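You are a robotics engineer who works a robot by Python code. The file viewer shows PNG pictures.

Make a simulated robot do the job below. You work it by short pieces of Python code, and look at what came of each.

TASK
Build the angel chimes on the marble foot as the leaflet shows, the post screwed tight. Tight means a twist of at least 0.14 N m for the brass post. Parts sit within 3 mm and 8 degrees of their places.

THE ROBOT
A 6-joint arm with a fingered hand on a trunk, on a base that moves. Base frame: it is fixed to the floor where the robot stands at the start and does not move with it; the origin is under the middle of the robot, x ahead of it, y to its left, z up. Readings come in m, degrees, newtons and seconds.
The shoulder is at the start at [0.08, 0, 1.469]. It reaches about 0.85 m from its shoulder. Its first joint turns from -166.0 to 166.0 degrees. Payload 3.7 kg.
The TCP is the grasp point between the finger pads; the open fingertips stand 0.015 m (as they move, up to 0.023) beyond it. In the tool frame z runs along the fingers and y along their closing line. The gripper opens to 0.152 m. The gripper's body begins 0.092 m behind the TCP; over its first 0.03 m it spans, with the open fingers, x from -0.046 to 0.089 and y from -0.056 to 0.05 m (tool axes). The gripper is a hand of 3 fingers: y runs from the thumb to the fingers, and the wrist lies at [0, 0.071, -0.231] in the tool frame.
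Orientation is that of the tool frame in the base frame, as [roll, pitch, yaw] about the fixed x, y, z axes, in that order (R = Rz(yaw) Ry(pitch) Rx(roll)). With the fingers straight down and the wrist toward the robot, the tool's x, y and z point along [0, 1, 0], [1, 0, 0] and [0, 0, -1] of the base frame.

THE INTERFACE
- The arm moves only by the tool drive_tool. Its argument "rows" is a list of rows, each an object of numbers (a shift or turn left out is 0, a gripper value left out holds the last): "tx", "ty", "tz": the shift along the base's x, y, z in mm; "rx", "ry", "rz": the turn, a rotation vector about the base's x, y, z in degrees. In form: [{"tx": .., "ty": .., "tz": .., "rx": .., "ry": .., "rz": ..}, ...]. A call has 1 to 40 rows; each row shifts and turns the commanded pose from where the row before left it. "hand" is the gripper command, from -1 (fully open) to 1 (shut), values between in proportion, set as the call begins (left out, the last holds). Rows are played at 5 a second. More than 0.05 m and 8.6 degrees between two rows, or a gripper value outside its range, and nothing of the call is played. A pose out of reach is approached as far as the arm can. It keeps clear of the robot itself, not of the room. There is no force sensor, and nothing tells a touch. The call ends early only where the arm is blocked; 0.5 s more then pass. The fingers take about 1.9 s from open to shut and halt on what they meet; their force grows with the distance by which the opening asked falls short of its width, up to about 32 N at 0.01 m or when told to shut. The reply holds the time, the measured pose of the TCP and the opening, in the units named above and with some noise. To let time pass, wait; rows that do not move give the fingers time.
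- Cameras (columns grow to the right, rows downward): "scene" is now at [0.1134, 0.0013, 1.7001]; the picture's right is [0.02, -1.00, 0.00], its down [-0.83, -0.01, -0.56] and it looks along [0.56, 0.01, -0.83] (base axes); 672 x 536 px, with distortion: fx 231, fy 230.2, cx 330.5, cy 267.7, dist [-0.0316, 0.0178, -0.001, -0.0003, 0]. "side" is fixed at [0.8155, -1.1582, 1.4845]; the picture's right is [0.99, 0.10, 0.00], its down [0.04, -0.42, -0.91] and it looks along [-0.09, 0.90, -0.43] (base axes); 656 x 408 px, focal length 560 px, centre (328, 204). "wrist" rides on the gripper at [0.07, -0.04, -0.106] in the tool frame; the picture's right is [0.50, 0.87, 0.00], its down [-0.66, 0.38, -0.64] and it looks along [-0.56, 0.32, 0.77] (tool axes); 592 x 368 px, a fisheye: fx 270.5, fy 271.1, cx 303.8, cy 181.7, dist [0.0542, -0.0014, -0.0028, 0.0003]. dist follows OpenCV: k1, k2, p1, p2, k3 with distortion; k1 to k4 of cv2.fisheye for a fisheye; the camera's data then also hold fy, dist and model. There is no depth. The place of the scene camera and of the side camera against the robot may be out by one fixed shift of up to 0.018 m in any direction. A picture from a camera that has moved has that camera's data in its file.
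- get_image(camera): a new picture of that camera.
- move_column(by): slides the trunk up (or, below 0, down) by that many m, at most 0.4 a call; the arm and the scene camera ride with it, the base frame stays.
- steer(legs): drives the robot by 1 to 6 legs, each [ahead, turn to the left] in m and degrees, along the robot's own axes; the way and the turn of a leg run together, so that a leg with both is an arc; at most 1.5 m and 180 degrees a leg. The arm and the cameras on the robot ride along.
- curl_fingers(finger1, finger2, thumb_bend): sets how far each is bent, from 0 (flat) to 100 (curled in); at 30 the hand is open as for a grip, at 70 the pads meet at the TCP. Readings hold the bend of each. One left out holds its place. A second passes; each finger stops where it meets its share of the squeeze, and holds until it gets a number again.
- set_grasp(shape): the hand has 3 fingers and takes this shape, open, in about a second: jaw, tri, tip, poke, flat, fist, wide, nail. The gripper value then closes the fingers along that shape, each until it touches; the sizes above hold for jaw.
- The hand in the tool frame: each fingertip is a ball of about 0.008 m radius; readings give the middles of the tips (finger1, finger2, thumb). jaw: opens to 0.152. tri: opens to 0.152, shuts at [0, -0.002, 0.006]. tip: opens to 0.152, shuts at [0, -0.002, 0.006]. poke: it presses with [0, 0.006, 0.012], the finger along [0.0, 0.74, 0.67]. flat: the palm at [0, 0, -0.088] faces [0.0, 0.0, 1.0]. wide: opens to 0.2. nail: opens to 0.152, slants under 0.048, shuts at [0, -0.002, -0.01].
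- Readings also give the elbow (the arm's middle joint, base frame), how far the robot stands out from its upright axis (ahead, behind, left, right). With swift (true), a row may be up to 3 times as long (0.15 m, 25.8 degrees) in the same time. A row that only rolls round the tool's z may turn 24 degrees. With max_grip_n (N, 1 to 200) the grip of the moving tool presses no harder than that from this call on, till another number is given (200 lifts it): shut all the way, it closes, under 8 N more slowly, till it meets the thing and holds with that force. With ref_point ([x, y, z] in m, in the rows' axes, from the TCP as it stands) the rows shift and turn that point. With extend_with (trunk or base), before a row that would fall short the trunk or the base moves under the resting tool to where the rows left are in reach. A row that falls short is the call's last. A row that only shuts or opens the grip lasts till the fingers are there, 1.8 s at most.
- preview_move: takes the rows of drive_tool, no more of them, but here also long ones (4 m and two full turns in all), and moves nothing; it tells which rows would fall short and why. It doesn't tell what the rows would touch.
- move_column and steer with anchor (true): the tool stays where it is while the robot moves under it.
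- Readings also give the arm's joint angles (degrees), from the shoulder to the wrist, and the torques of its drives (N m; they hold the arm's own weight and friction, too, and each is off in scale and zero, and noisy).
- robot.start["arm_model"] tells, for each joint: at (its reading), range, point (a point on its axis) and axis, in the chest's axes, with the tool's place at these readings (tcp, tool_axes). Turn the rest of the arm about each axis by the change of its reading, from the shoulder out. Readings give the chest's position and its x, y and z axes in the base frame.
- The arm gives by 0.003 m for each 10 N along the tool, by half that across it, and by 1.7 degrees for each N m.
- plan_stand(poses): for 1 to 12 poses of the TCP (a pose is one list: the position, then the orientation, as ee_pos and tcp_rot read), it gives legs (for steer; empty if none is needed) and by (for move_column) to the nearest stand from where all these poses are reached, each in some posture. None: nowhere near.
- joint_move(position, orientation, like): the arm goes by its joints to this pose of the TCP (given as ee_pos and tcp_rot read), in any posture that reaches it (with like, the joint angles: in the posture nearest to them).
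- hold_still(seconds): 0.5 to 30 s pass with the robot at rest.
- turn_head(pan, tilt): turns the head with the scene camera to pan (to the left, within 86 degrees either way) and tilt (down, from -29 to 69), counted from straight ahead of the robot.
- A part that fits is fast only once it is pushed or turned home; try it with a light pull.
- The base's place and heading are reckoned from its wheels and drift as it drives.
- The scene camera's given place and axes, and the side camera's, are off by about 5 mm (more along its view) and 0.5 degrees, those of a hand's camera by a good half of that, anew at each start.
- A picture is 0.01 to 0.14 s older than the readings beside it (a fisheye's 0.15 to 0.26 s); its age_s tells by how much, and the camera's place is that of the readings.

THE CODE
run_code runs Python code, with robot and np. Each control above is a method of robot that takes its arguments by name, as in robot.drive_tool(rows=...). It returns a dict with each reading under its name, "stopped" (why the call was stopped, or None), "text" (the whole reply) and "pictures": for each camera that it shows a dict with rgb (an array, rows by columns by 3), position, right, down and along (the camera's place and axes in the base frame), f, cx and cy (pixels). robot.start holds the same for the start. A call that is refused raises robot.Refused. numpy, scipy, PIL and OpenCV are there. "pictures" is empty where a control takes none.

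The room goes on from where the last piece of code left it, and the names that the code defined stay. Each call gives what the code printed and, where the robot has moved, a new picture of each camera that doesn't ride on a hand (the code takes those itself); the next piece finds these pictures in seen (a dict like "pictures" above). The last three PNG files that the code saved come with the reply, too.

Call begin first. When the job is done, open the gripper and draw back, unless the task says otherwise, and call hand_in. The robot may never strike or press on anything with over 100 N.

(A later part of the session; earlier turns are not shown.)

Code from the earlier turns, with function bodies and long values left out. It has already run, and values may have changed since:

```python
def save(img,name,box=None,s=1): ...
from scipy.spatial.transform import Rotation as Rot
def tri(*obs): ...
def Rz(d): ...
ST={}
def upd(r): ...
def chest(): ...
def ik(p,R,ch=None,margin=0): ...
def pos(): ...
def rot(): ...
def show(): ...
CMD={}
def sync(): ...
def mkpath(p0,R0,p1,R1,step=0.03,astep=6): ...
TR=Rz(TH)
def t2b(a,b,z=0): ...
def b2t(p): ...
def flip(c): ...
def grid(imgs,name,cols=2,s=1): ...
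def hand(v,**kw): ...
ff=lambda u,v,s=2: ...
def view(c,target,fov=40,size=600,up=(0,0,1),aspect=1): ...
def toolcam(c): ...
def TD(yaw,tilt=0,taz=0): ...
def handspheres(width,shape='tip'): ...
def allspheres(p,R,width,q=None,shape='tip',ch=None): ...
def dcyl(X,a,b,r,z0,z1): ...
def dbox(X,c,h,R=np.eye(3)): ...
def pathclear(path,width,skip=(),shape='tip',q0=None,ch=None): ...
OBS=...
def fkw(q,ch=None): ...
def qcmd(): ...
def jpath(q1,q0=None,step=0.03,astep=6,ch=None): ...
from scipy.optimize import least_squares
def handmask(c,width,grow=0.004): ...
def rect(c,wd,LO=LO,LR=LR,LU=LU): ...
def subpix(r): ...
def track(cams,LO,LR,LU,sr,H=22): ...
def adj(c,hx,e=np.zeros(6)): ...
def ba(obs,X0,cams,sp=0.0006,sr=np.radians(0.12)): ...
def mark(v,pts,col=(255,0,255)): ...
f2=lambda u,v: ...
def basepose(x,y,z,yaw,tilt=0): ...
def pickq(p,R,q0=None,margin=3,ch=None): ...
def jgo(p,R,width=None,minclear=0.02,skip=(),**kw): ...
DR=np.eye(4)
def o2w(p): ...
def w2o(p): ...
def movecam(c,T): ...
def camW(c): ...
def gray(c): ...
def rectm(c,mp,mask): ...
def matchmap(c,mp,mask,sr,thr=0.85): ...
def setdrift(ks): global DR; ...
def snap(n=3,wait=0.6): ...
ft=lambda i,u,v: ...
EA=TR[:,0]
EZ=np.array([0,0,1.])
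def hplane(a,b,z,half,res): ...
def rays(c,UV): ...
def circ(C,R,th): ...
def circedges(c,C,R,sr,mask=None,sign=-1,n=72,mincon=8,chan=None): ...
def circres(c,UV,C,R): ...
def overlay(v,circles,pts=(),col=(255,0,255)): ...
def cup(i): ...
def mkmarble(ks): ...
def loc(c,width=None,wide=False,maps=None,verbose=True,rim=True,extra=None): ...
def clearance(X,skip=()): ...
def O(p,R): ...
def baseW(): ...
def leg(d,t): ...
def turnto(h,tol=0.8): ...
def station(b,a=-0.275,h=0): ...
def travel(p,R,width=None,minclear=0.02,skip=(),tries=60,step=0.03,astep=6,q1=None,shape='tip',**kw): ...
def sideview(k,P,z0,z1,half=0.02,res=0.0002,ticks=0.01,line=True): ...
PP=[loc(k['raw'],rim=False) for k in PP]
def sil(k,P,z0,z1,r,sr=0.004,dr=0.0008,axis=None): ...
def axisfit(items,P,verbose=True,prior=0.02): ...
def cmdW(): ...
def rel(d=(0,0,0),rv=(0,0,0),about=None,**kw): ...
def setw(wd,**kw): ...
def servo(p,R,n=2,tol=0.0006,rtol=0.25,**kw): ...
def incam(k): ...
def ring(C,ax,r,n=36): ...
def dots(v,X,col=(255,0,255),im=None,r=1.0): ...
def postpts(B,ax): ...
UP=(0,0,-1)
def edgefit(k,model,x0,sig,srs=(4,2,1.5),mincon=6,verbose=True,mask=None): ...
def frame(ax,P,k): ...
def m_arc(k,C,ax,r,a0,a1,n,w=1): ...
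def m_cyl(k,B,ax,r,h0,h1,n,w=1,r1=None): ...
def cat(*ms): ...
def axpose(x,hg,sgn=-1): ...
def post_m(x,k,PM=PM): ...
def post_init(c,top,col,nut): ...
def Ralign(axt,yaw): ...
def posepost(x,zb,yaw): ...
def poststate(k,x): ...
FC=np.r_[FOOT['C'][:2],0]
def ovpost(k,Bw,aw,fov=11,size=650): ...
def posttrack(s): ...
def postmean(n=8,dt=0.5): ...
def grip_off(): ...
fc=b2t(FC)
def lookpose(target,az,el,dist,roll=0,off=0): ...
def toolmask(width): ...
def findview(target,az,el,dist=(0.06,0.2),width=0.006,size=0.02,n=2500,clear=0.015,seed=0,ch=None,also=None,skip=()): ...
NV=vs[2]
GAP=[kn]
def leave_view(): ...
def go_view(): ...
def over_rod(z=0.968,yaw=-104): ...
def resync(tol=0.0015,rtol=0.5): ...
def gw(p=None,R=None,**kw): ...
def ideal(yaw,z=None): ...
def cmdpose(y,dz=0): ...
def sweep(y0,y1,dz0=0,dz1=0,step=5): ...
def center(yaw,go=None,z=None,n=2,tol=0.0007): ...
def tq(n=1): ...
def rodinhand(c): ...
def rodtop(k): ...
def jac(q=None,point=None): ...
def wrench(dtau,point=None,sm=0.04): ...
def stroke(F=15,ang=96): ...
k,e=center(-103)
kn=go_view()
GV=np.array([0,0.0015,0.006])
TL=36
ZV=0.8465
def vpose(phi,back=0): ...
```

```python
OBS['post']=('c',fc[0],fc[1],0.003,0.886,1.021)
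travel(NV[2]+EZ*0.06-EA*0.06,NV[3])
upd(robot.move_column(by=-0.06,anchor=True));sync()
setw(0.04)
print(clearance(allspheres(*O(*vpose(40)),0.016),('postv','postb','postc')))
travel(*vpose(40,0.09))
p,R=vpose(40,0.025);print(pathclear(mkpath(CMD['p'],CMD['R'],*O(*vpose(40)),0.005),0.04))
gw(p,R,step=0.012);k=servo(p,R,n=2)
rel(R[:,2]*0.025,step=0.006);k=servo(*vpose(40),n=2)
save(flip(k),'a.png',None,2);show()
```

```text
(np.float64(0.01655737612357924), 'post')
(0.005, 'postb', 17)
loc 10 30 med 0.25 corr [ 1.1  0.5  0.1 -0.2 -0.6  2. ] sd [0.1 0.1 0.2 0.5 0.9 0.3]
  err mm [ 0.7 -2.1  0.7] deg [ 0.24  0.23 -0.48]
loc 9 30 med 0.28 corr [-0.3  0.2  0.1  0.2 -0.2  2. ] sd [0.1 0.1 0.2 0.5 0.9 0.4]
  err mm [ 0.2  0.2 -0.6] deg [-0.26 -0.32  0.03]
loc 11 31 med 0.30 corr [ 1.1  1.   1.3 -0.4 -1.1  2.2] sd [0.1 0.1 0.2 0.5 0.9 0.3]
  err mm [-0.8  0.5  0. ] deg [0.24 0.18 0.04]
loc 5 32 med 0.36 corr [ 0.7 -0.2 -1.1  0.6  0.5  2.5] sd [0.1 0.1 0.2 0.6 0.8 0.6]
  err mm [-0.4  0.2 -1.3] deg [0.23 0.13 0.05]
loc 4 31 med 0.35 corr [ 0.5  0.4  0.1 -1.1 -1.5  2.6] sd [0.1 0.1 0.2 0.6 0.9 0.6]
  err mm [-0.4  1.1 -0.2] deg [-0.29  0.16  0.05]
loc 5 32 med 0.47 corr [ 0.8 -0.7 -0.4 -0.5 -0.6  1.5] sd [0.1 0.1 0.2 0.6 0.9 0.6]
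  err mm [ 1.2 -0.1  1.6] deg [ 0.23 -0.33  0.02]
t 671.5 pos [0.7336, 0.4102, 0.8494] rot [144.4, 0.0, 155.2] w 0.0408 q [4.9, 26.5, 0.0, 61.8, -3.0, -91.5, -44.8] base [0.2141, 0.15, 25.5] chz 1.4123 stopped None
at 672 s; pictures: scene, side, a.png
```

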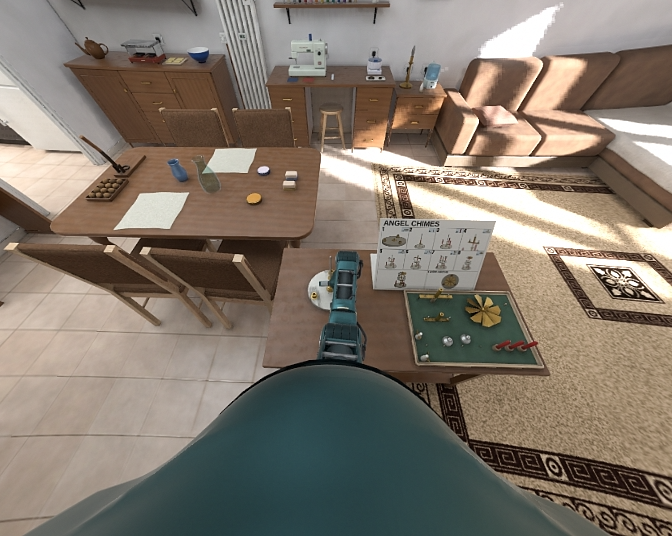

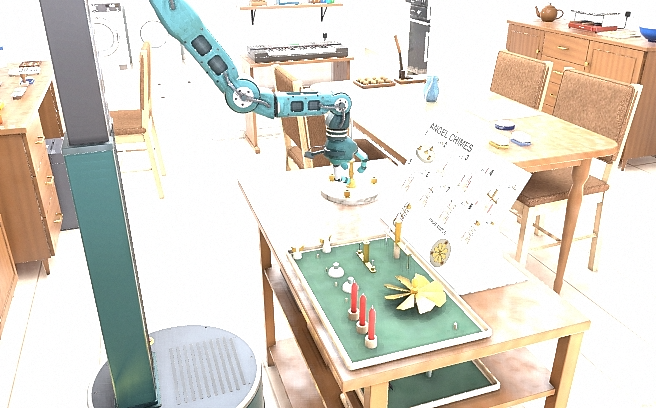

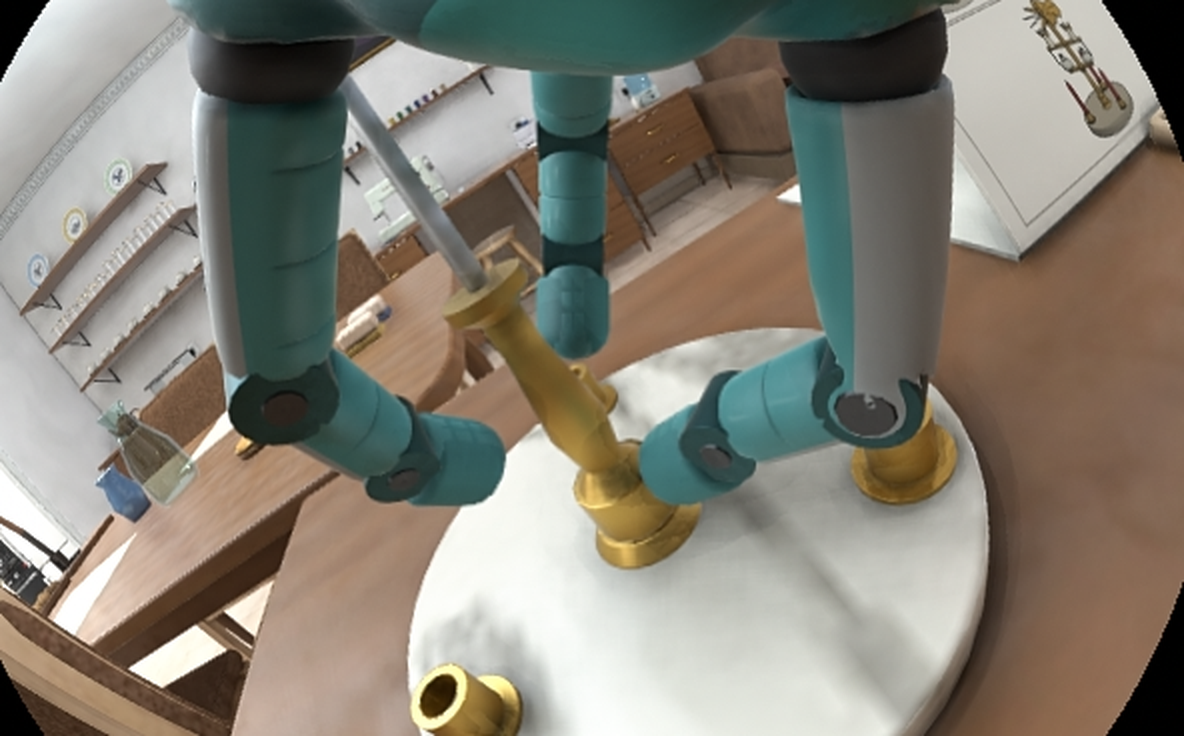

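```python
lib=r'''
def servo(p,R,n=2,tol=0.0006,rtol=0.45,gain=0.75,pt=np.zeros(3),**kw):
    for i in range(n+1):
        k=loc(snap(2,0.5),verbose=False,**kw);d=np.array(p)+R@pt-(k['pt']+k['Rt']@pt);rv=Rot.from_matrix(R@k['Rt'].T).as_rotvec(degrees=True)
        print('  err mm',(TR.T@d*1000).round(1),'deg',(TR.T@rv).round(2),'n',k['n'])
        if i==n or (np.linalg.norm(d[:2])<tol and abs(d[2])<2*tol and np.linalg.norm(rv)<rtol): break
        if np.linalg.norm(d)>0.012: raise RuntimeError('servo error too large')
        rel(d*(gain if np.linalg.norm(d)<0.002 else 0.95),rv*0.7 if np.linalg.norm(rv)>rtol else (0,0,0),about=CMD['R']@pt)
    return k
'''
open('lib17.py','w').write(lib);exec(lib)
rel(rv=(0,0,5),about=CMD['R']@GV);rel(rv=(0,0,-5),about=CMD['R']@GV)
BASE={40:tq(3)}
for phi in range(30,-41,-10):
    rel(rv=(0,0,-10),about=CMD['R']@GV,astep=3);a=np.array(ST['joint torques']);BASE[phi]=tq(2);
    k=loc(snap(1,0),verbose=False);print(phi,(a-BASE[phi]).round(2),(TR.T@(np.r_[FC[:2],ZV]-k['pt']-k['Rt']@GV)*1000).round(1))
rel(rv=(0,0,85),about=CMD['R']@GV,astep=6);rel(rv=(0,0,-5),about=CMD['R']@GV)
k=servo(*vpose(40),n=2,pt=GV);t0=tq(2);print(t0-BASE[40])
def gp(): return pos()+rot()@GV
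for F in(10,20):
    hand(1,max_grip_n=F);t1=tq(2);w_,sd,chi=wrench(t1-t0,gp(),sm=0.4)
    print(F,'F',(TR.T@w_[:3]).round(1),'M',(TR.T@w_[3:]).round(3),sd.round(3),ST['fingertips'],ST['gripper_width'])
k=loc(snap());save(flip(k),'a.png',None,2)
```

```text
30 [-0.27 -0.65  0.01  0.07  0.03  0.08  0.05] [0.5 0.2 0.6]
20 [-0.21 -0.27 -0.06  0.34  0.06 -0.1   0.06] [ 0.8 -0.9  0.5]
10 [ 0.37 -0.6  -0.05 -0.22  0.01  0.08 -0.04] [ 0.6 -0.4  0.1]
0 [-0.4  -0.12  0.06  0.19 -0.03 -0.09  0.04] [-0.2  0.3  0.3]
-10 [-0.18  0.49 -0.05 -0.23  0.04  0.01  0.03] [ 0.5 -2.   0.8]
-20 [ 0.2   0.65 -0.01 -0.17  0.04  0.1  -0.04] [-0.8 -0.8  0.5]
-30 [-0.22  0.27 -0.02 -0.31 -0.1  -0.01  0.06] [-0.7  0.   0.1]
-40 [ 0.63  0.62  0.03 -0.32  0.02  0.1  -0.04] [-0.7 -0.8 -0.2]
  err mm [-0.6 -0.7  0. ] deg [-0.01 -0.23  0.19] n 13
  err mm [0.6 0.4 0.1] deg [-0.01 -0.19  0.17] n 13
  err mm [-0.5  0.3  0.2] deg [-0.03 -0.12  0.14] n 12
[ 0.0067 -0.0967 -0.0067  0.0433  0.0133 -0.0033  0.0067]
10 F [ 2.9 -0.4 -1. ] M [0.09  0.589 0.168] [0.635 0.259 0.309 0.05  0.142 0.043] [[0.0127, 0.0076, 0.0062], [-0.0114, 0.0059, 0.0051], [0.0001, -0.0164, 0.0048]] 0.0157
20 F [ 0.7 -0.2  1.1] M [0.066 0.098 0.042] [0.676 0.274 0.347 0.052 0.149 0.045] [[0.0136, 0.0073, 0.0062], [-0.0114, 0.0059, 0.0051], [-0.0003, -0.0151, 0.0045]] 0.0151
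loc 5 28 med 0.44 corr [ 0.7  0.2 -0.5  0.7  0.5  2.8] sd [0.1 0.1 0.2 0.6 0.9 0.4]
at 704 s; pictures: scene, side, a.png
```

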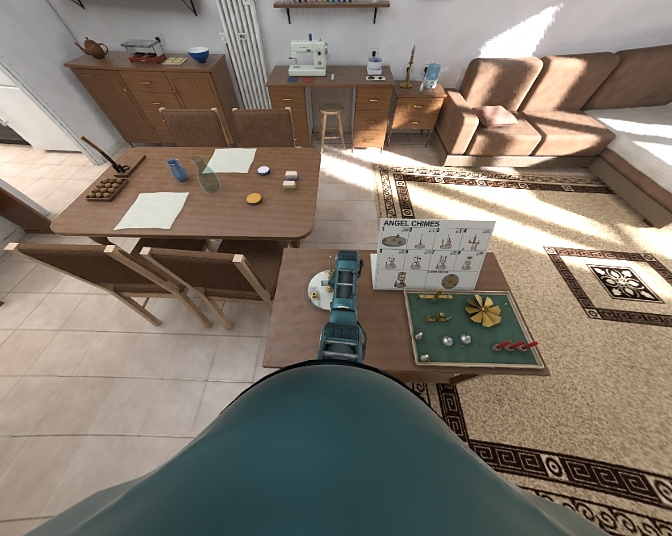

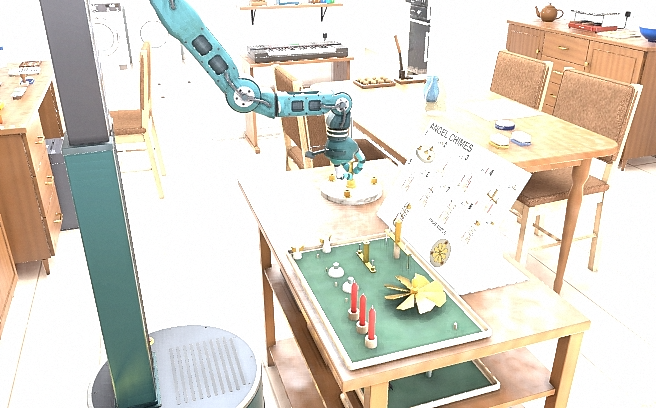

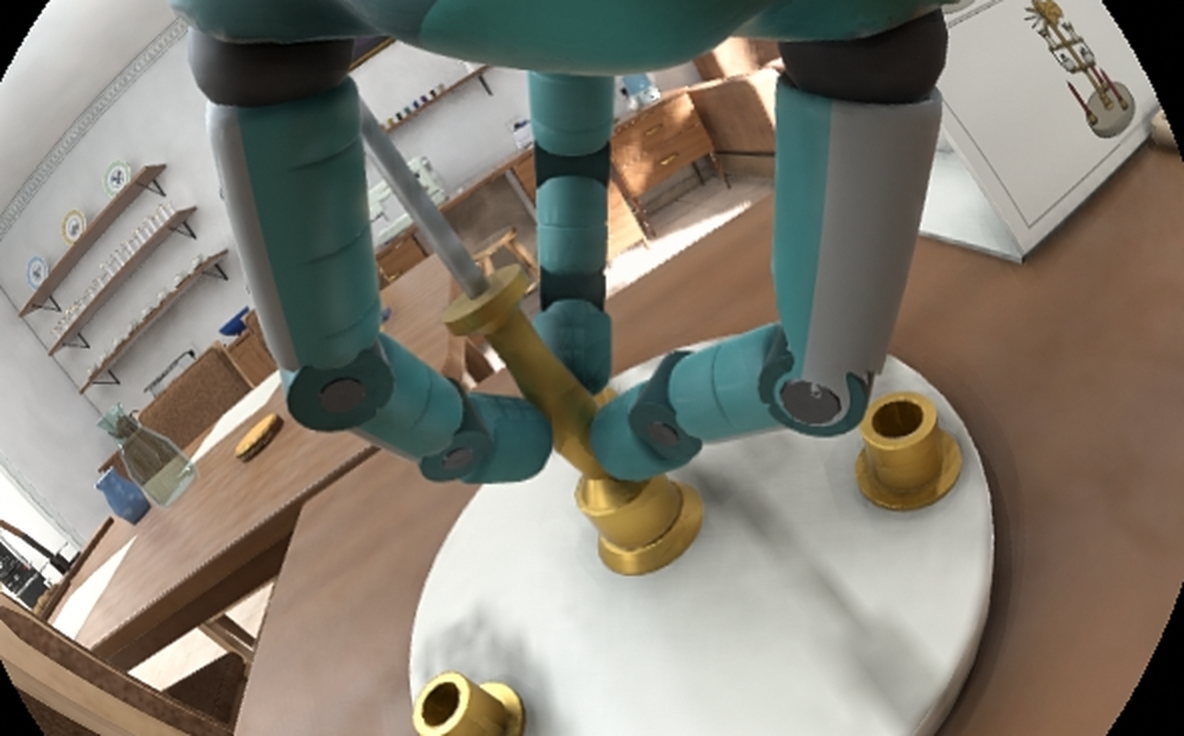

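```python
hand(1,max_grip_n=32);TS=[]
def footyaw(k):
    # turn of the foot against the map, from the cups' holes
    o=[]
    for i in range(3):
        UV=circedges(k,cup(i),0.0062,0.003,handmask(k['raw'],k['raw']['width']),sign=1,n=24,mincon=20)
        if len(UV)>16:
            x=least_squares(lambda x:circres(k,UV,cup(i)+np.r_[x*1e-3,0],0.0062),[0,0],loss='cauchy').x;v=cup(i)-FC;o.append(round(float(np.degrees((v[0]*x[1]-v[1]*x[0])*1e-3/0.076**2)),1))
    return o
def rec(phi):
    t1=tq(2);k=loc(snap(3,0),verbose=False,maps=['leaf']);w_,sd,chi=wrench(t1-BASE[phi],gp(),sm=0.25);TS.append(k)
    print(phi,(t1-BASE[phi]).round(2),'F',(TR.T@w_[:3]).round(1),'M',(TR.T@w_[3:]).round(2),'sd %.2f'%sd[5],'w',ST['gripper_width'],'foot',footyaw(k));return w_
rec(40)
for phi in (30,20,10):
    rel(rv=(0,0,-10),about=CMD['R']@GV,astep=2);w_=rec(phi)
    if w_[5]<-0.3: break
grid([view(k,FC+[0,0,0.815],18,380,k['Rt']@np.array([0,0.588,-0.809]))['rgb'] for k in TS],'a.png',4)
```

```text
40 [-0.35  1.79 -0.02  1.37  0.47  0.07 -0.12] F [-1.5  0.7  5.2] M [ 0.03 -0.12 -0.02] sd 0.05 w 0.0156 foot [0.2]
30 [-1.24  1.35 -0.01  1.24  0.9  -0.12 -0.18] F [-2.5  2.7  5.5] M [ 0.05 -0.12 -0.17] sd 0.04 w 0.0157 foot []
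20 [-1.21  2.1  -0.05  1.48  0.92  0.11 -0.1 ] F [-1.1  2.8  5.4] M [ 0.09  0.04 -0.22] sd 0.04 w 0.0155 foot []
10 [-0.79  0.57 -0.04  0.66  0.66 -0.05  0.01] F [-1.7  2.   2.9] M [ 0.14 -0.12 -0.25] sd 0.02 w 0.0159 foot []
at 714 s; pictures: scene, side, a.png
```

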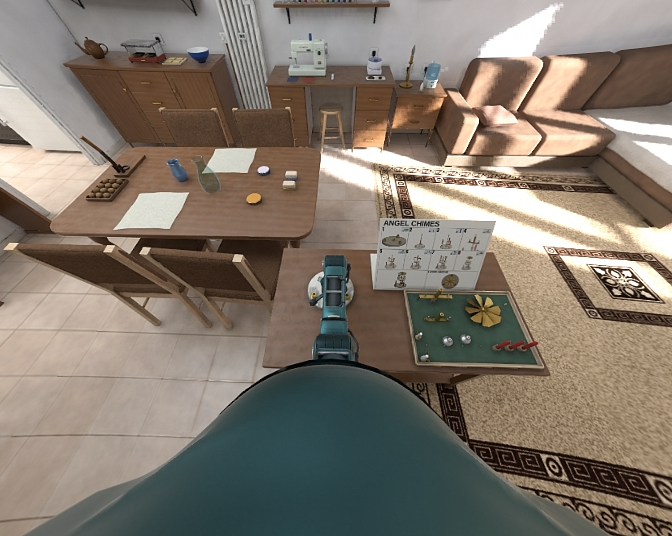

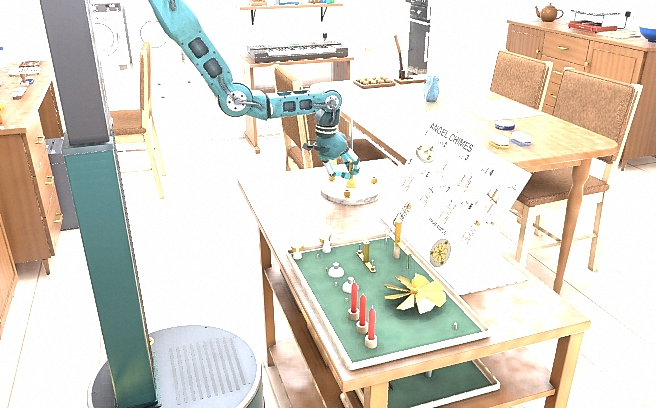

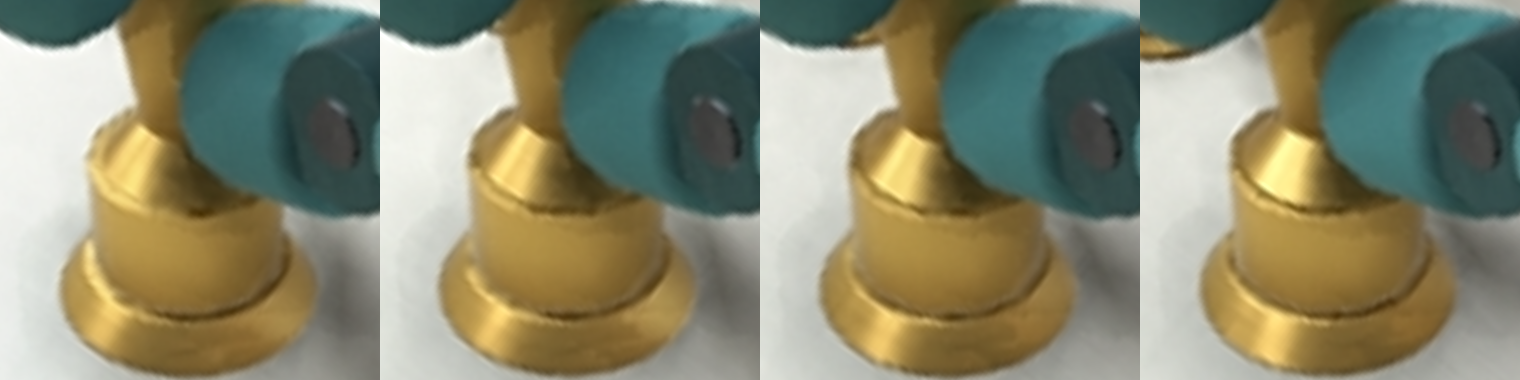

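```python
for phi in (0,-10,-20):
    rel(rv=(0,0,-10),about=CMD['R']@GV,astep=2);w_=rec(phi)
    if w_[5]<-0.33: break
t1=tq(3);setw(0.04);t2=tq(3);w_,sd,chi=wrench(t1-t2,gp(),sm=0.25);print('against release',(t1-t2).round(2),(TR.T@w_[:3]).round(1),(TR.T@w_[3:]).round(3),sd[5])
k=loc(snap());print(footyaw(k))
grid([view(k,FC+[0,0,0.815],18,380,k['Rt']@np.array([0,0.588,-0.809]))['rgb'] for k in TS[3:]],'a.png',4)
```

```text
0 [-0.44  2.87 -0.02  1.96  0.52  0.51  0.22] F [0.1 1.7 5.5] M [ 0.15 -0.02 -0.4 ] sd 0.03 w 0.016 foot []
against release [-0.4   2.6   0.01  1.88  0.52  0.47  0.21] [-0.2  1.5  5.3] [ 0.182 -0.066 -0.381] 0.025763777660923054
loc 1 33 med 0.25 corr [ 0.9 -0.4  0.1 -0.2  0.3  0. ] sd [0.1 0.3 0.2 1.  1.  1.2]
[]
at 722 s; pictures: scene, side, a.png
```

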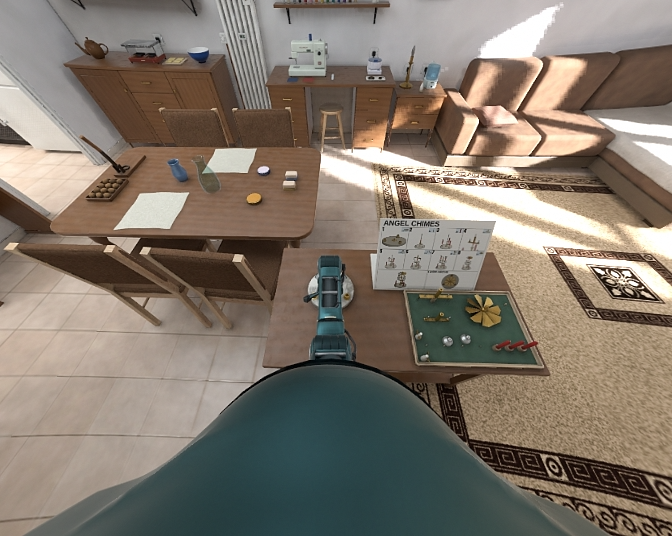

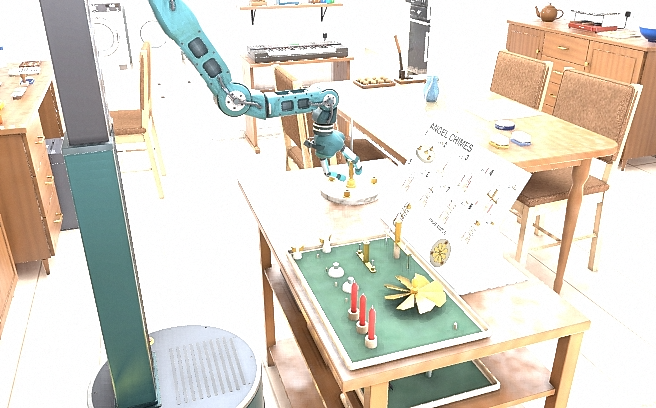

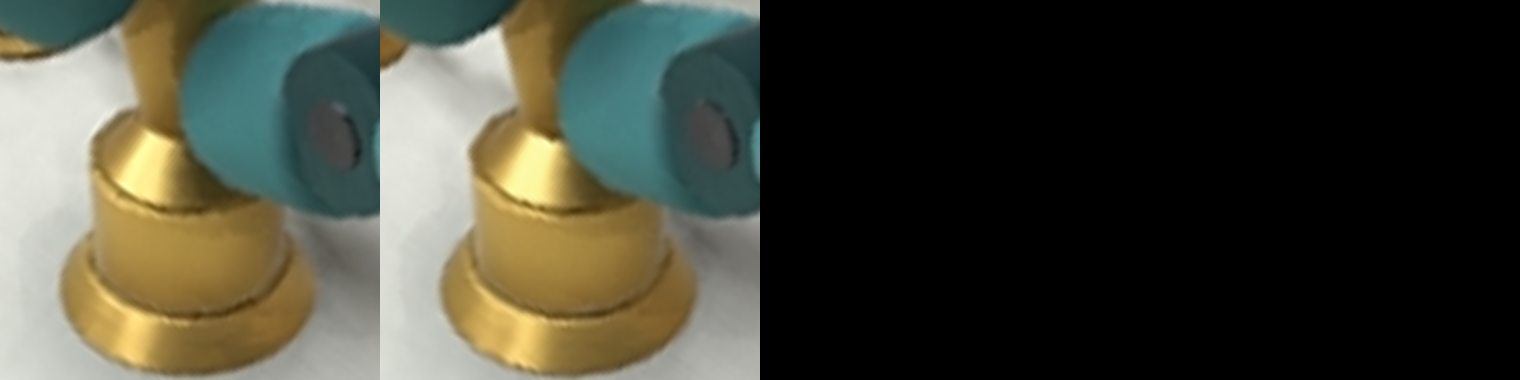

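```python
R=cmdW()[1];rel(-R[:,2]*0.1,step=0.012)
upd(robot.move_column(by=0.06,anchor=True));sync()
travel(t2b(0.2,0.76,1.06),TD(-150));setw(0.1)
FV=[]
for a,b,z,yaw,tl in[(0.27,0.74,1.05,-125,0),(0.28,0.76,1.05,-185,10),(0.3236,0.7617,0.98,-190,0),(0.3236,0.7617,0.98,-110,0)]:
    if z<1: gw(t2b(a,b,CMD['p'][2]),TD(yaw,tl));gw(t2b(a,b,z))
    else: travel(t2b(a,b,z),TD(yaw,tl))
    c=snap();FV.append(loc(c));kl=loc(c,maps=['leaf'],rim=False);print(footyaw(FV[-1]),footyaw(kl) if kl['n']>5 else None)
grid([flip(k) for k in FV],'a.png',2,1.2)
```

```text
Traceback (most recent call last):
  File "code68", line 2, in <module>
    R=cmdW()[1];rel(-R[:,2]*0.1,step=0.012)
                ~~~^^^^^^^^^^^^^^^^^^^^^^^^
RuntimeError: path: no ik at 7/9
at 722 s; pictures: none, as the robot has not moved
```

```python
R=cmdW()[1];rel(-R[:,2]*0.05,step=0.012)
upd(robot.move_column(by=0.06,anchor=True));sync()
rel(-R[:,2]*0.04,step=0.012)
travel(t2b(0.2,0.76,1.06),TD(-150));setw(0.1)
FV=[]
for a,b,z,yaw,tl in[(0.27,0.74,1.05,-125,0),(0.28,0.76,1.05,-175,10),(0.3236,0.7617,0.98,-175,0),(0.3236,0.7617,0.98,-110,0)]:
    if z<1: gw(t2b(a,b,CMD['p'][2]),TD(yaw,tl));gw(t2b(a,b,z))
    else: travel(t2b(a,b,z),TD(yaw,tl))
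    c=snap();FV.append(loc(c));kl=loc(c,maps=['leaf'],rim=False);print(footyaw(FV[-1]),footyaw(kl) if kl['n']>5 else None)
grid([flip(k) for k in FV],'a.png',2,1.2)
```

```text
loc 14 56 med 0.31 corr [ 0.1  0.5  0.  -0.3  0.1  1.1] sd [0.4 0.4 0.3 1.  1.  1. ]
loc: too few features
[-0.6, -0.3] None
loc 24 51 med 0.22 corr [ 0.6  0.2  0.7  1.  -0.1 -0.2] sd [0.3 0.3 0.2 0.6 0.9 0.6]
loc 12 0 med 0.16 corr [ 0.7  0.2  0.3  0.4 -0.7 -0. ] sd [0.3 0.4 0.3 0.7 1.  1. ]
[-0.2, -0.2] [-0.6, -0.0]
loc 15 51 med 0.28 corr [ 1.1 -0.9  0.8 -1.2 -1.2  0.2] sd [0.3 0.3 0.1 0.8 1.  0.6]
loc: too few features
[-0.1, -0.1] None
loc 9 51 med 0.34 corr [ 1.1 -1.  -0.2 -0.9 -0.2  0.7] sd [0.3 0.3 0.2 1.  1.1 1. ]
loc: too few features
[0.0, -0.3, -0.2] None
at 746 s; pictures: scene, side, a.png
```

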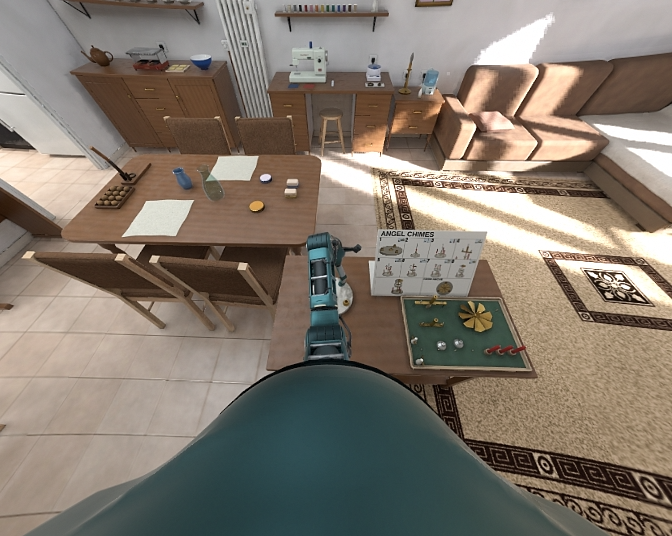

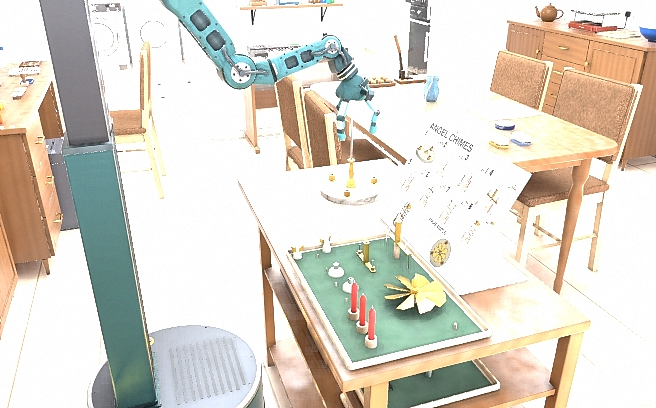

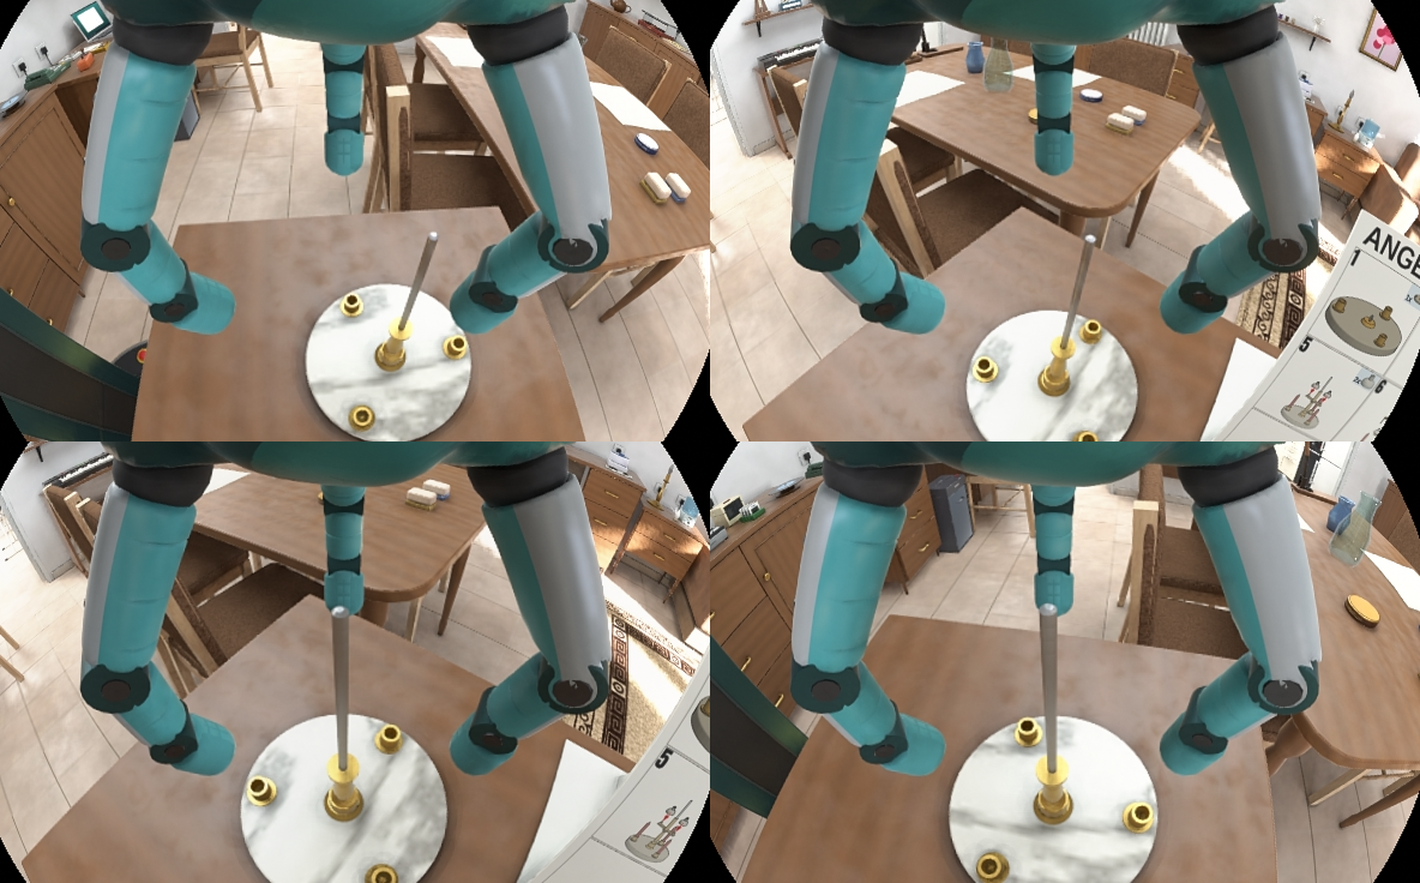

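```python
setdrift(FV)
for k in FV[2:]: print(rodtop(k))
def chW(a,b,z,h=0): return w2o(t2b(a,b,z)),DR[:3,:3].T@TR@Rz(h)
def yawmap(p,width,ch,skip=(),tilt=0,taz=0,need=0.004):
    s=''
    for yaw in range(-240,61,10):
        po,Ro=O(p,TD(yaw,tilt,taz));so=[q for q in ik(po,Ro,ch,3) if q[3]>20 and q[5]<0]
        s+=('|' if yaw%60==0 else '')+('.' if not so else ('o' if clearance(allspheres(po,Ro,width,so[0],ch=ch),skip)[0]>need else 'x'))
    return s
print(' '*18,'-240   -180   -120   -60    0      60')
for cz in(1.27,1.33,1.40):
    ch=chW(-0.258,0.58,cz)
    for n,p in [('cB',cup(0)+EZ*0.055),('cL',cup(1)+EZ*0.055),('cR',cup(2)+EZ*0.055),('c1',t2b(0.093,0.16,0.855)),('c3',t2b(0.093,0.065,0.855))]:
        print(cz,n.ljust(12),yawmap(p,0.03,ch,skip=('cand',)))
```

```text
drift at tool mm [ 2.945  -2.3339 -0.4722] rot deg [-0.0715 -0.036  -0.6221]
[  -0.5266    0.0707 1021.9134]
[  -0.0986   -0.1452 1019.8144]
                   -240   -180   -120   -60    0      60
1.27 cB           |......|....oo|oooo..|oooooo|......|.
1.27 cL           |......|..oooo|ooxxx.|.ooooo|oooo..|.
1.27 cR           |......|...ooo|oooo..|oooooo|o.....|.
1.27 c1           |oooooo|ooo..o|oooooo|o.....|......|.
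1.27 c3           |.ooooo|oo..oo|oooooo|......|......|.
1.33 cB           |......|......|oooo..|oooo..|......|.
1.33 cL           |......|.ooooo|ooxxx.|.ooooo|oooooo|.
1.33 cR           |......|.ooooo|oooo..|oooooo|oox...|.
1.33 c1           |oooooo|ooo..o|oooooo|oooooo|......|.
1.33 c3           |...ooo|oo..oo|oooo..|......|......|.
1.4 cB           |......|......|......|......|......|.
1.4 cL           |......|....oo|ooxxxo|.ooooo|ooo...|.
1.4 cR           |....oo|oooooo|oooo..|oooooo|ooxxxo|.
1.4 c1           |oooooo|ooo..o|oooooo|oo....|......|.
1.4 c3           |......|.oo.oo|......|......|......|.
at 746 s; pictures: none, as the robot has not moved
```

```python
gw(np.r_[FC[:2],1.06],step=0.02);travel(t2b(0.22,0.75,1.09),TD(-135))
station(0.58,-0.258)
k=loc(snap(),wide=True);setdrift([k]);print(baseW());save(flip(k),'a.png',None,2)
```

```text
mid [ -0.32    0.587 -89.972]
base [-0.255  0.588 -0.072]
loc 37 67 med 0.21 corr [-0.4 -2.4  0.   0.2 -0.3  3.2] sd [0.3 0.3 0.2 0.7 0.9 0.7]
drift at tool mm [ 0.1226 -4.4329 -0.2148] rot deg [-0.0594 -0.0511 -0.4397]
(np.float64(-0.2566788688777059), np.float64(0.58422165827877), np.float64(0.11033194598564933))
at 764 s; pictures: scene, side, a.png
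```

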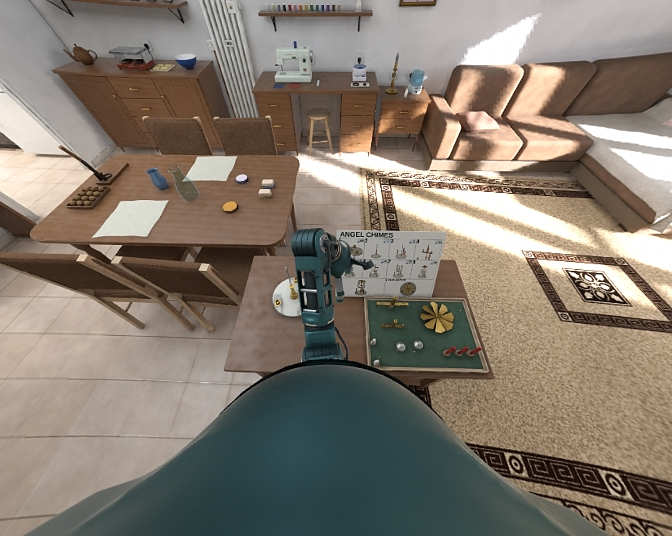

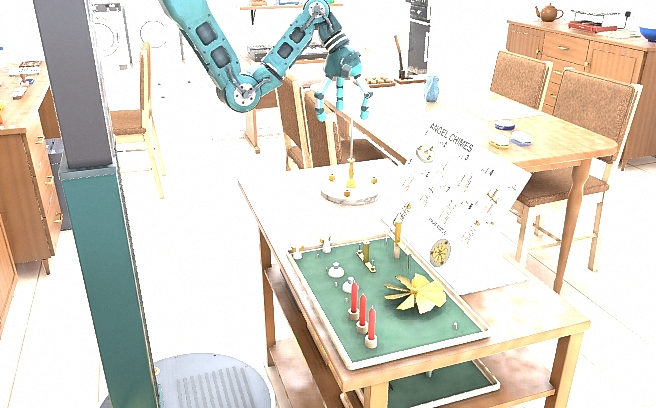

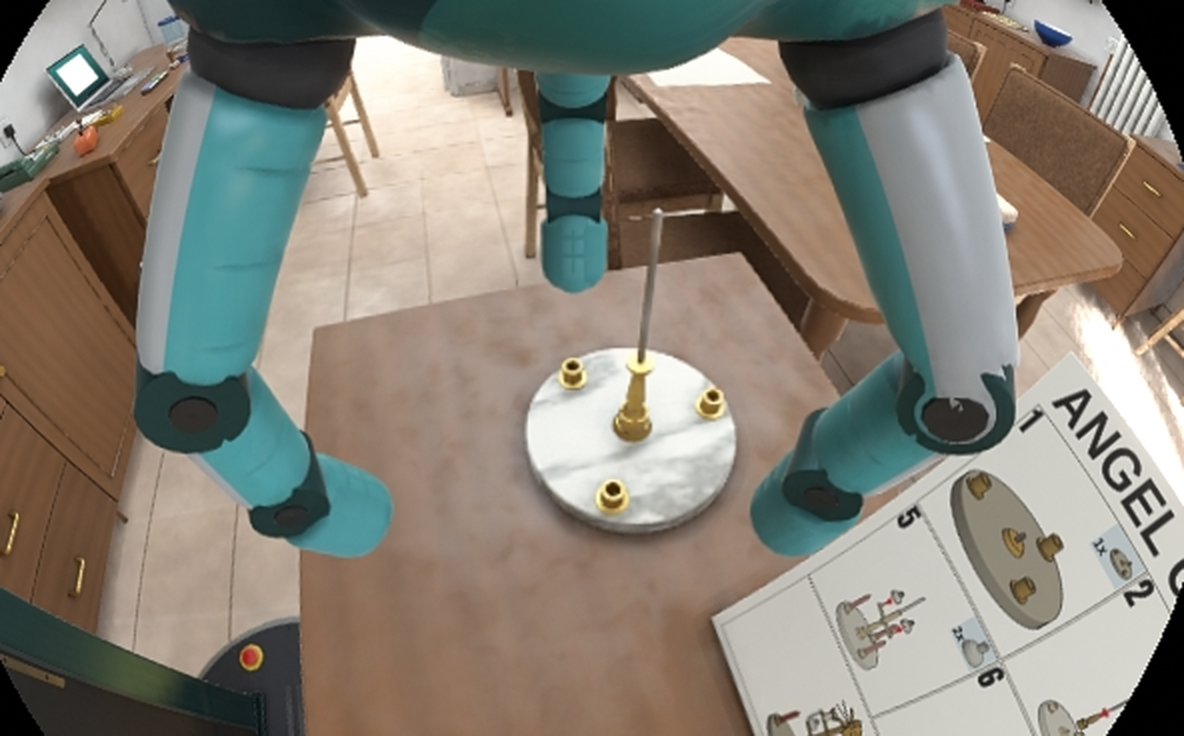

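```python
def trunk(z):
    by=z-ST['chest position'][2]
    if abs(by)>0.01:
        r=upd(robot.move_column(by=float(by),anchor=True));sync()
        if r['stopped']: print('trunk',r['stopped'])
travel(t2b(0.12,0.2,0.96),TD(-185));trunk(1.34);setw(0.1)
CV=[]
for a,b,z,yaw,tl in[(0.093,0.125,0.92,-205,0),(0.10,0.11,0.915,-160,8),(0.093,0.14,0.92,-110,0),(0.093,0.15,0.92,-235,0)]:
    try: travel(t2b(a,b,z),TD(yaw,tl));CV.append(loc(snap(),rim=False));print(ST['joint angles'])
    except RuntimeError as e: print(yaw,e)
grid([flip(k) for k in CV],'a.png',2,1.3)
```

```text
loc: too few features
[53.0, 37.6, 0.0, 72.6, -34.7, -88.8, -124.0]
loc: too few features
[62.0, 31.9, 0.0, 81.4, -0.1, -70.0, -169.2]
loc 25 0 med 0.19 corr [-0.5  1.7 -0.1 -0.9  1.1 -0.8] sd [0.4 0.2 0.4 0.7 0.9 0.7]
[64.1, 32.8, 0.0, 82.0, 26.5, -84.4, 140.8]
loc 20 0 med 0.20 corr [ 0.2  0.8 -1.   0.9  2.  -0.2] sd [0.4 0.3 0.4 0.8 0.8 0.9]
[50.6, 41.6, 0.0, 65.2, -41.8, -105.8, -97.7]
at 802 s; pictures: scene, side, a.png
```

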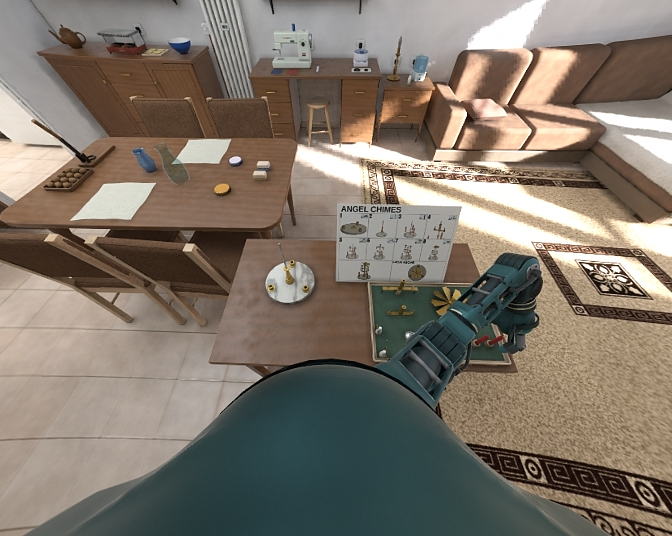

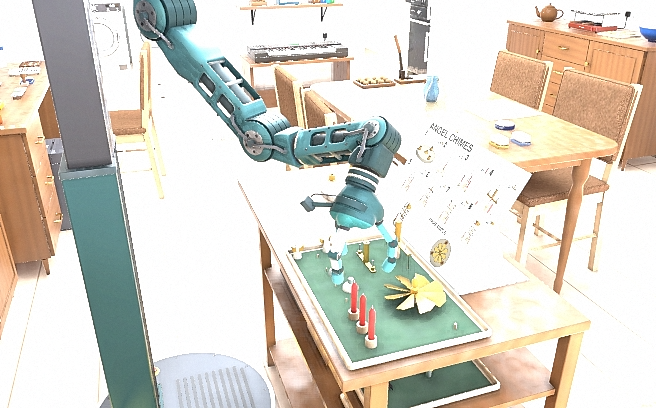

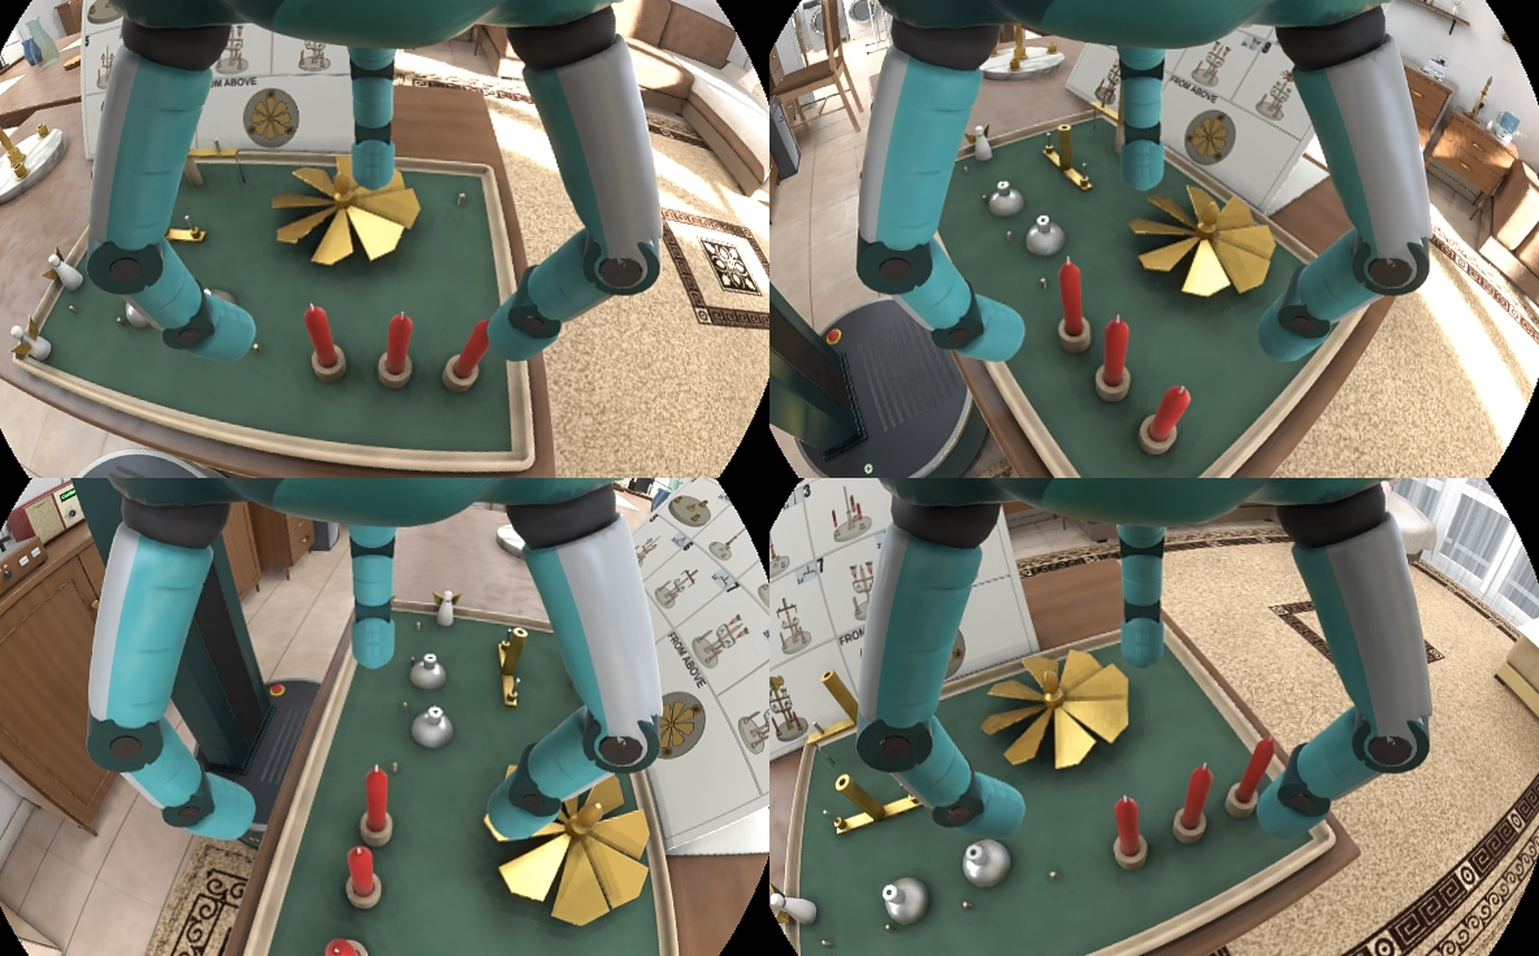

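```python
g13=lambda i,u,v:ff(u-769.6*(i%2),v-478.4*(i//2),1.3)
CP_={}
for n,o in dict(c1=[(0,311,305),(1,1069,258),(2,377,766),(3,1125,797)],c2=[(0,403,312),(1,1117,314),(2,360,846),(3,1204,765)],c3=[(1,1183,386),(3,1270,736),(2,339,949)]).items():
    Xp,e=tri(*[(CV[i],g13(i,u,v)) for i,u,v in o]);CP_[n]=Xp;print(n,b2t(Xp),(e*1000).round(1))
for n in CP_:
    for it in range(2): P_=axisfit([(k,0.825,0.85,0.006) for k in CV],CP_[n],verbose=it==1);CP_[n]=np.r_[P_[:2],CP_[n][2]]
    print(n,b2t(CP_[n]))
grid([sideview(k,CP_['c1'],0.77,0.89,0.02,0.00015) for k in CV+[PP[0]]],'a.png',5)
```

```text
c1 [0.0949 0.1587 0.8758] [0.6 0.7 0.6 0.6]
c2 [0.0944 0.1145 0.8771] [1.8 0.  0.9 1.3]
c3 [0.0948 0.0701 0.8749] [0.8 0.5 0.5]
offs [ 0.1  0.  -0.2 -0.9] res [-0.2 -0.1  0.2  0.8] [(np.float64(5.9), 26), (np.float64(5.8), 28), (np.float64(6.0), 34), (np.float64(6.0), 26)]
c1 [0.095  0.1579 0.8758]
offs [ 0.4 -0.2 -0.1 -0.5] res [-0.4  0.1  0.1  0.5] [(np.float64(6.0), 26), (np.float64(6.2), 28), (np.float64(6.2), 29), (np.float64(5.7), 25)]
c2 [0.0945 0.1131 0.8771]
offs [ 0.4  0.1 -0.2] res [-0.3  0.1  0.2] [(np.float64(6.0), 26), (np.float64(5.8), 31), (np.float64(5.7), 35)]
c3 [0.0941 0.0681 0.8749]
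at 802 s; pictures: a.png
```

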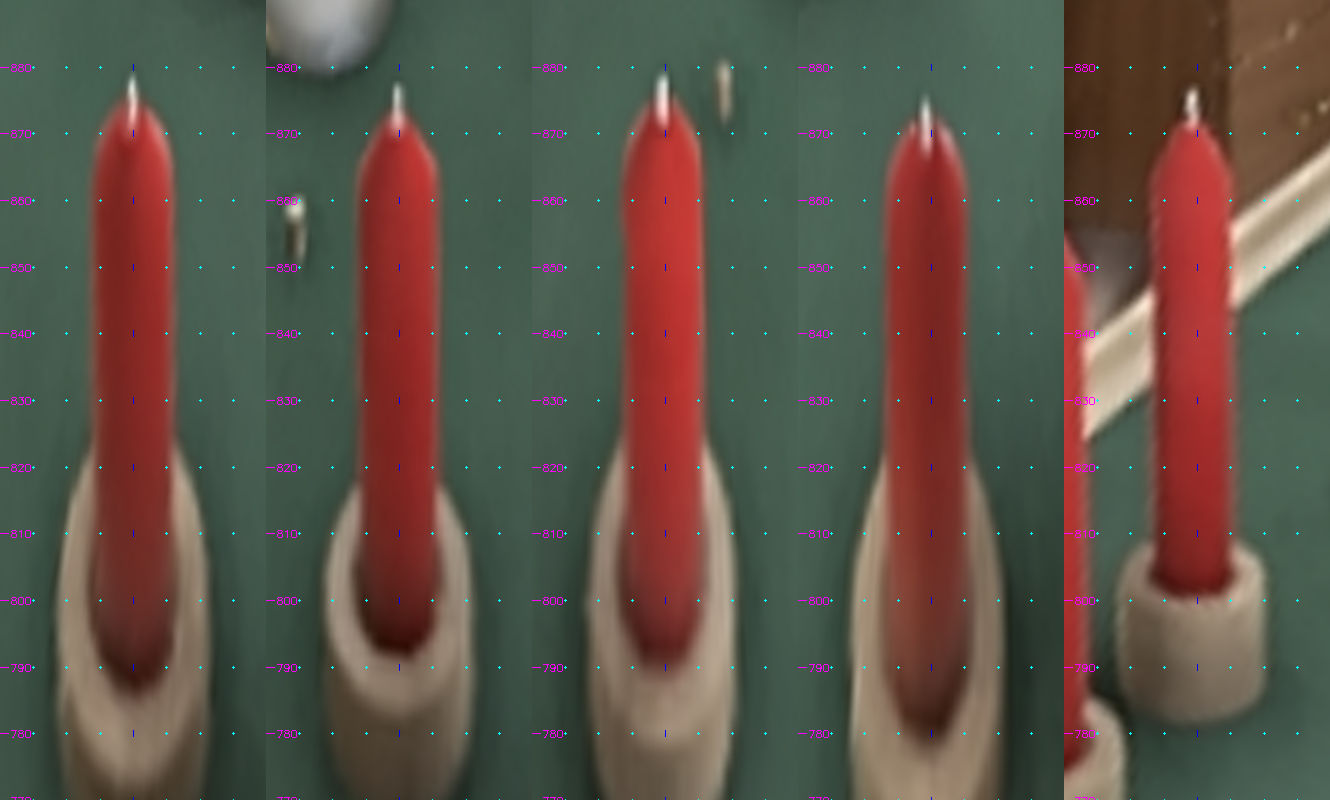

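```python
OBS.pop('cand')
for n in CP_:
    v=b2t(CP_[n]);OBS['cand'+n]=('c',v[0],v[1],0.006,0.8,0.877);OBS['hold'+n]=('c',v[0],v[1],0.0115,0.78,0.803)
GC=np.array([0,0.0005,0.006])
def approach(P,z,yaw,wd,g=GC,up=0.05,skip=(),tilt=0,taz=0,**kw):
    R=TD(yaw,tilt,taz);p=np.r_[P[:2],z]-R@g
    setw(wd);travel(p+EZ*up,R,skip=())
    servo(p+EZ*up,R,n=1,tol=0.001,pt=g,**kw)
    cl=pathclear(mkpath(CMD['p'],CMD['R'],CMD['p']-EZ*up,CMD['R'],0.005),wd,skip);print('clear',cl)
    if cl[0]<0.001: raise RuntimeError('too tight')
    rel(-EZ*up,step=0.008)
    return servo(p,R,n=2,pt=g,**kw)
def cand_m(x,k,L=0.058,bottom=True):
    B,ax=axpose(x,0.0)
    ms=[m_cyl(k,B,ax,0.006,0.008,0.016,5),m_cyl(k,B,ax,0.006,-L+0.002,-L+0.016,6)]
    if bottom: ms.append(m_arc(k,B-ax*L,ax,0.006,-70,70,9))
    return cat(*ms)
ka=approach(CP_['c1'],0.845,-225,0.03,rim=False)
hand(1,max_grip_n=6);kb=loc(snap(),rim=False,verbose=False);print(ST['fingertips'],ST['gripper_width'])
def inhand(k,fov=34,size=700,asp=0.6,z=0.02): return view(incam(k),np.array([0,0,z]),fov,size,UP,asp)
def candpts(B,ax,L): return np.r_[ring(B+ax*0.017,ax,0.006,18),[B+ax*0.0315],ring(B-ax*L,ax,0.006,18)]
Ba=ka['Rt'].T@(np.r_[CP_['c1'][:2],0.845]-ka['pt']);aa=ka['Rt'].T@EZ
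grid([dots(inhand(k),candpts(Ba,aa,0.042)) for k in(ka,kb)],'a.png',3)
```

```text
err mm [ 0.3 -2.9 -0.1] deg [-0.11 -0.26  0.1 ] n 19
  err mm [0.1 0.6 0.2] deg [-0.14 -0.2   0.11] n 18
clear (0.006, 'candc1', 9)
  err mm [ 1.3  1.9 -1.5] deg [-0.05 -0.22  0.03] n 11
  err mm [0.4 0.  0.2] deg [-0.07 -0.23  0.11] n 11
[[0.0122, 0.0072, 0.0062], [-0.0091, 0.0051, 0.0061], [-0.0009, -0.0121, 0.0061]] 0.0073
at 811 s; pictures: scene, side, a.png
```

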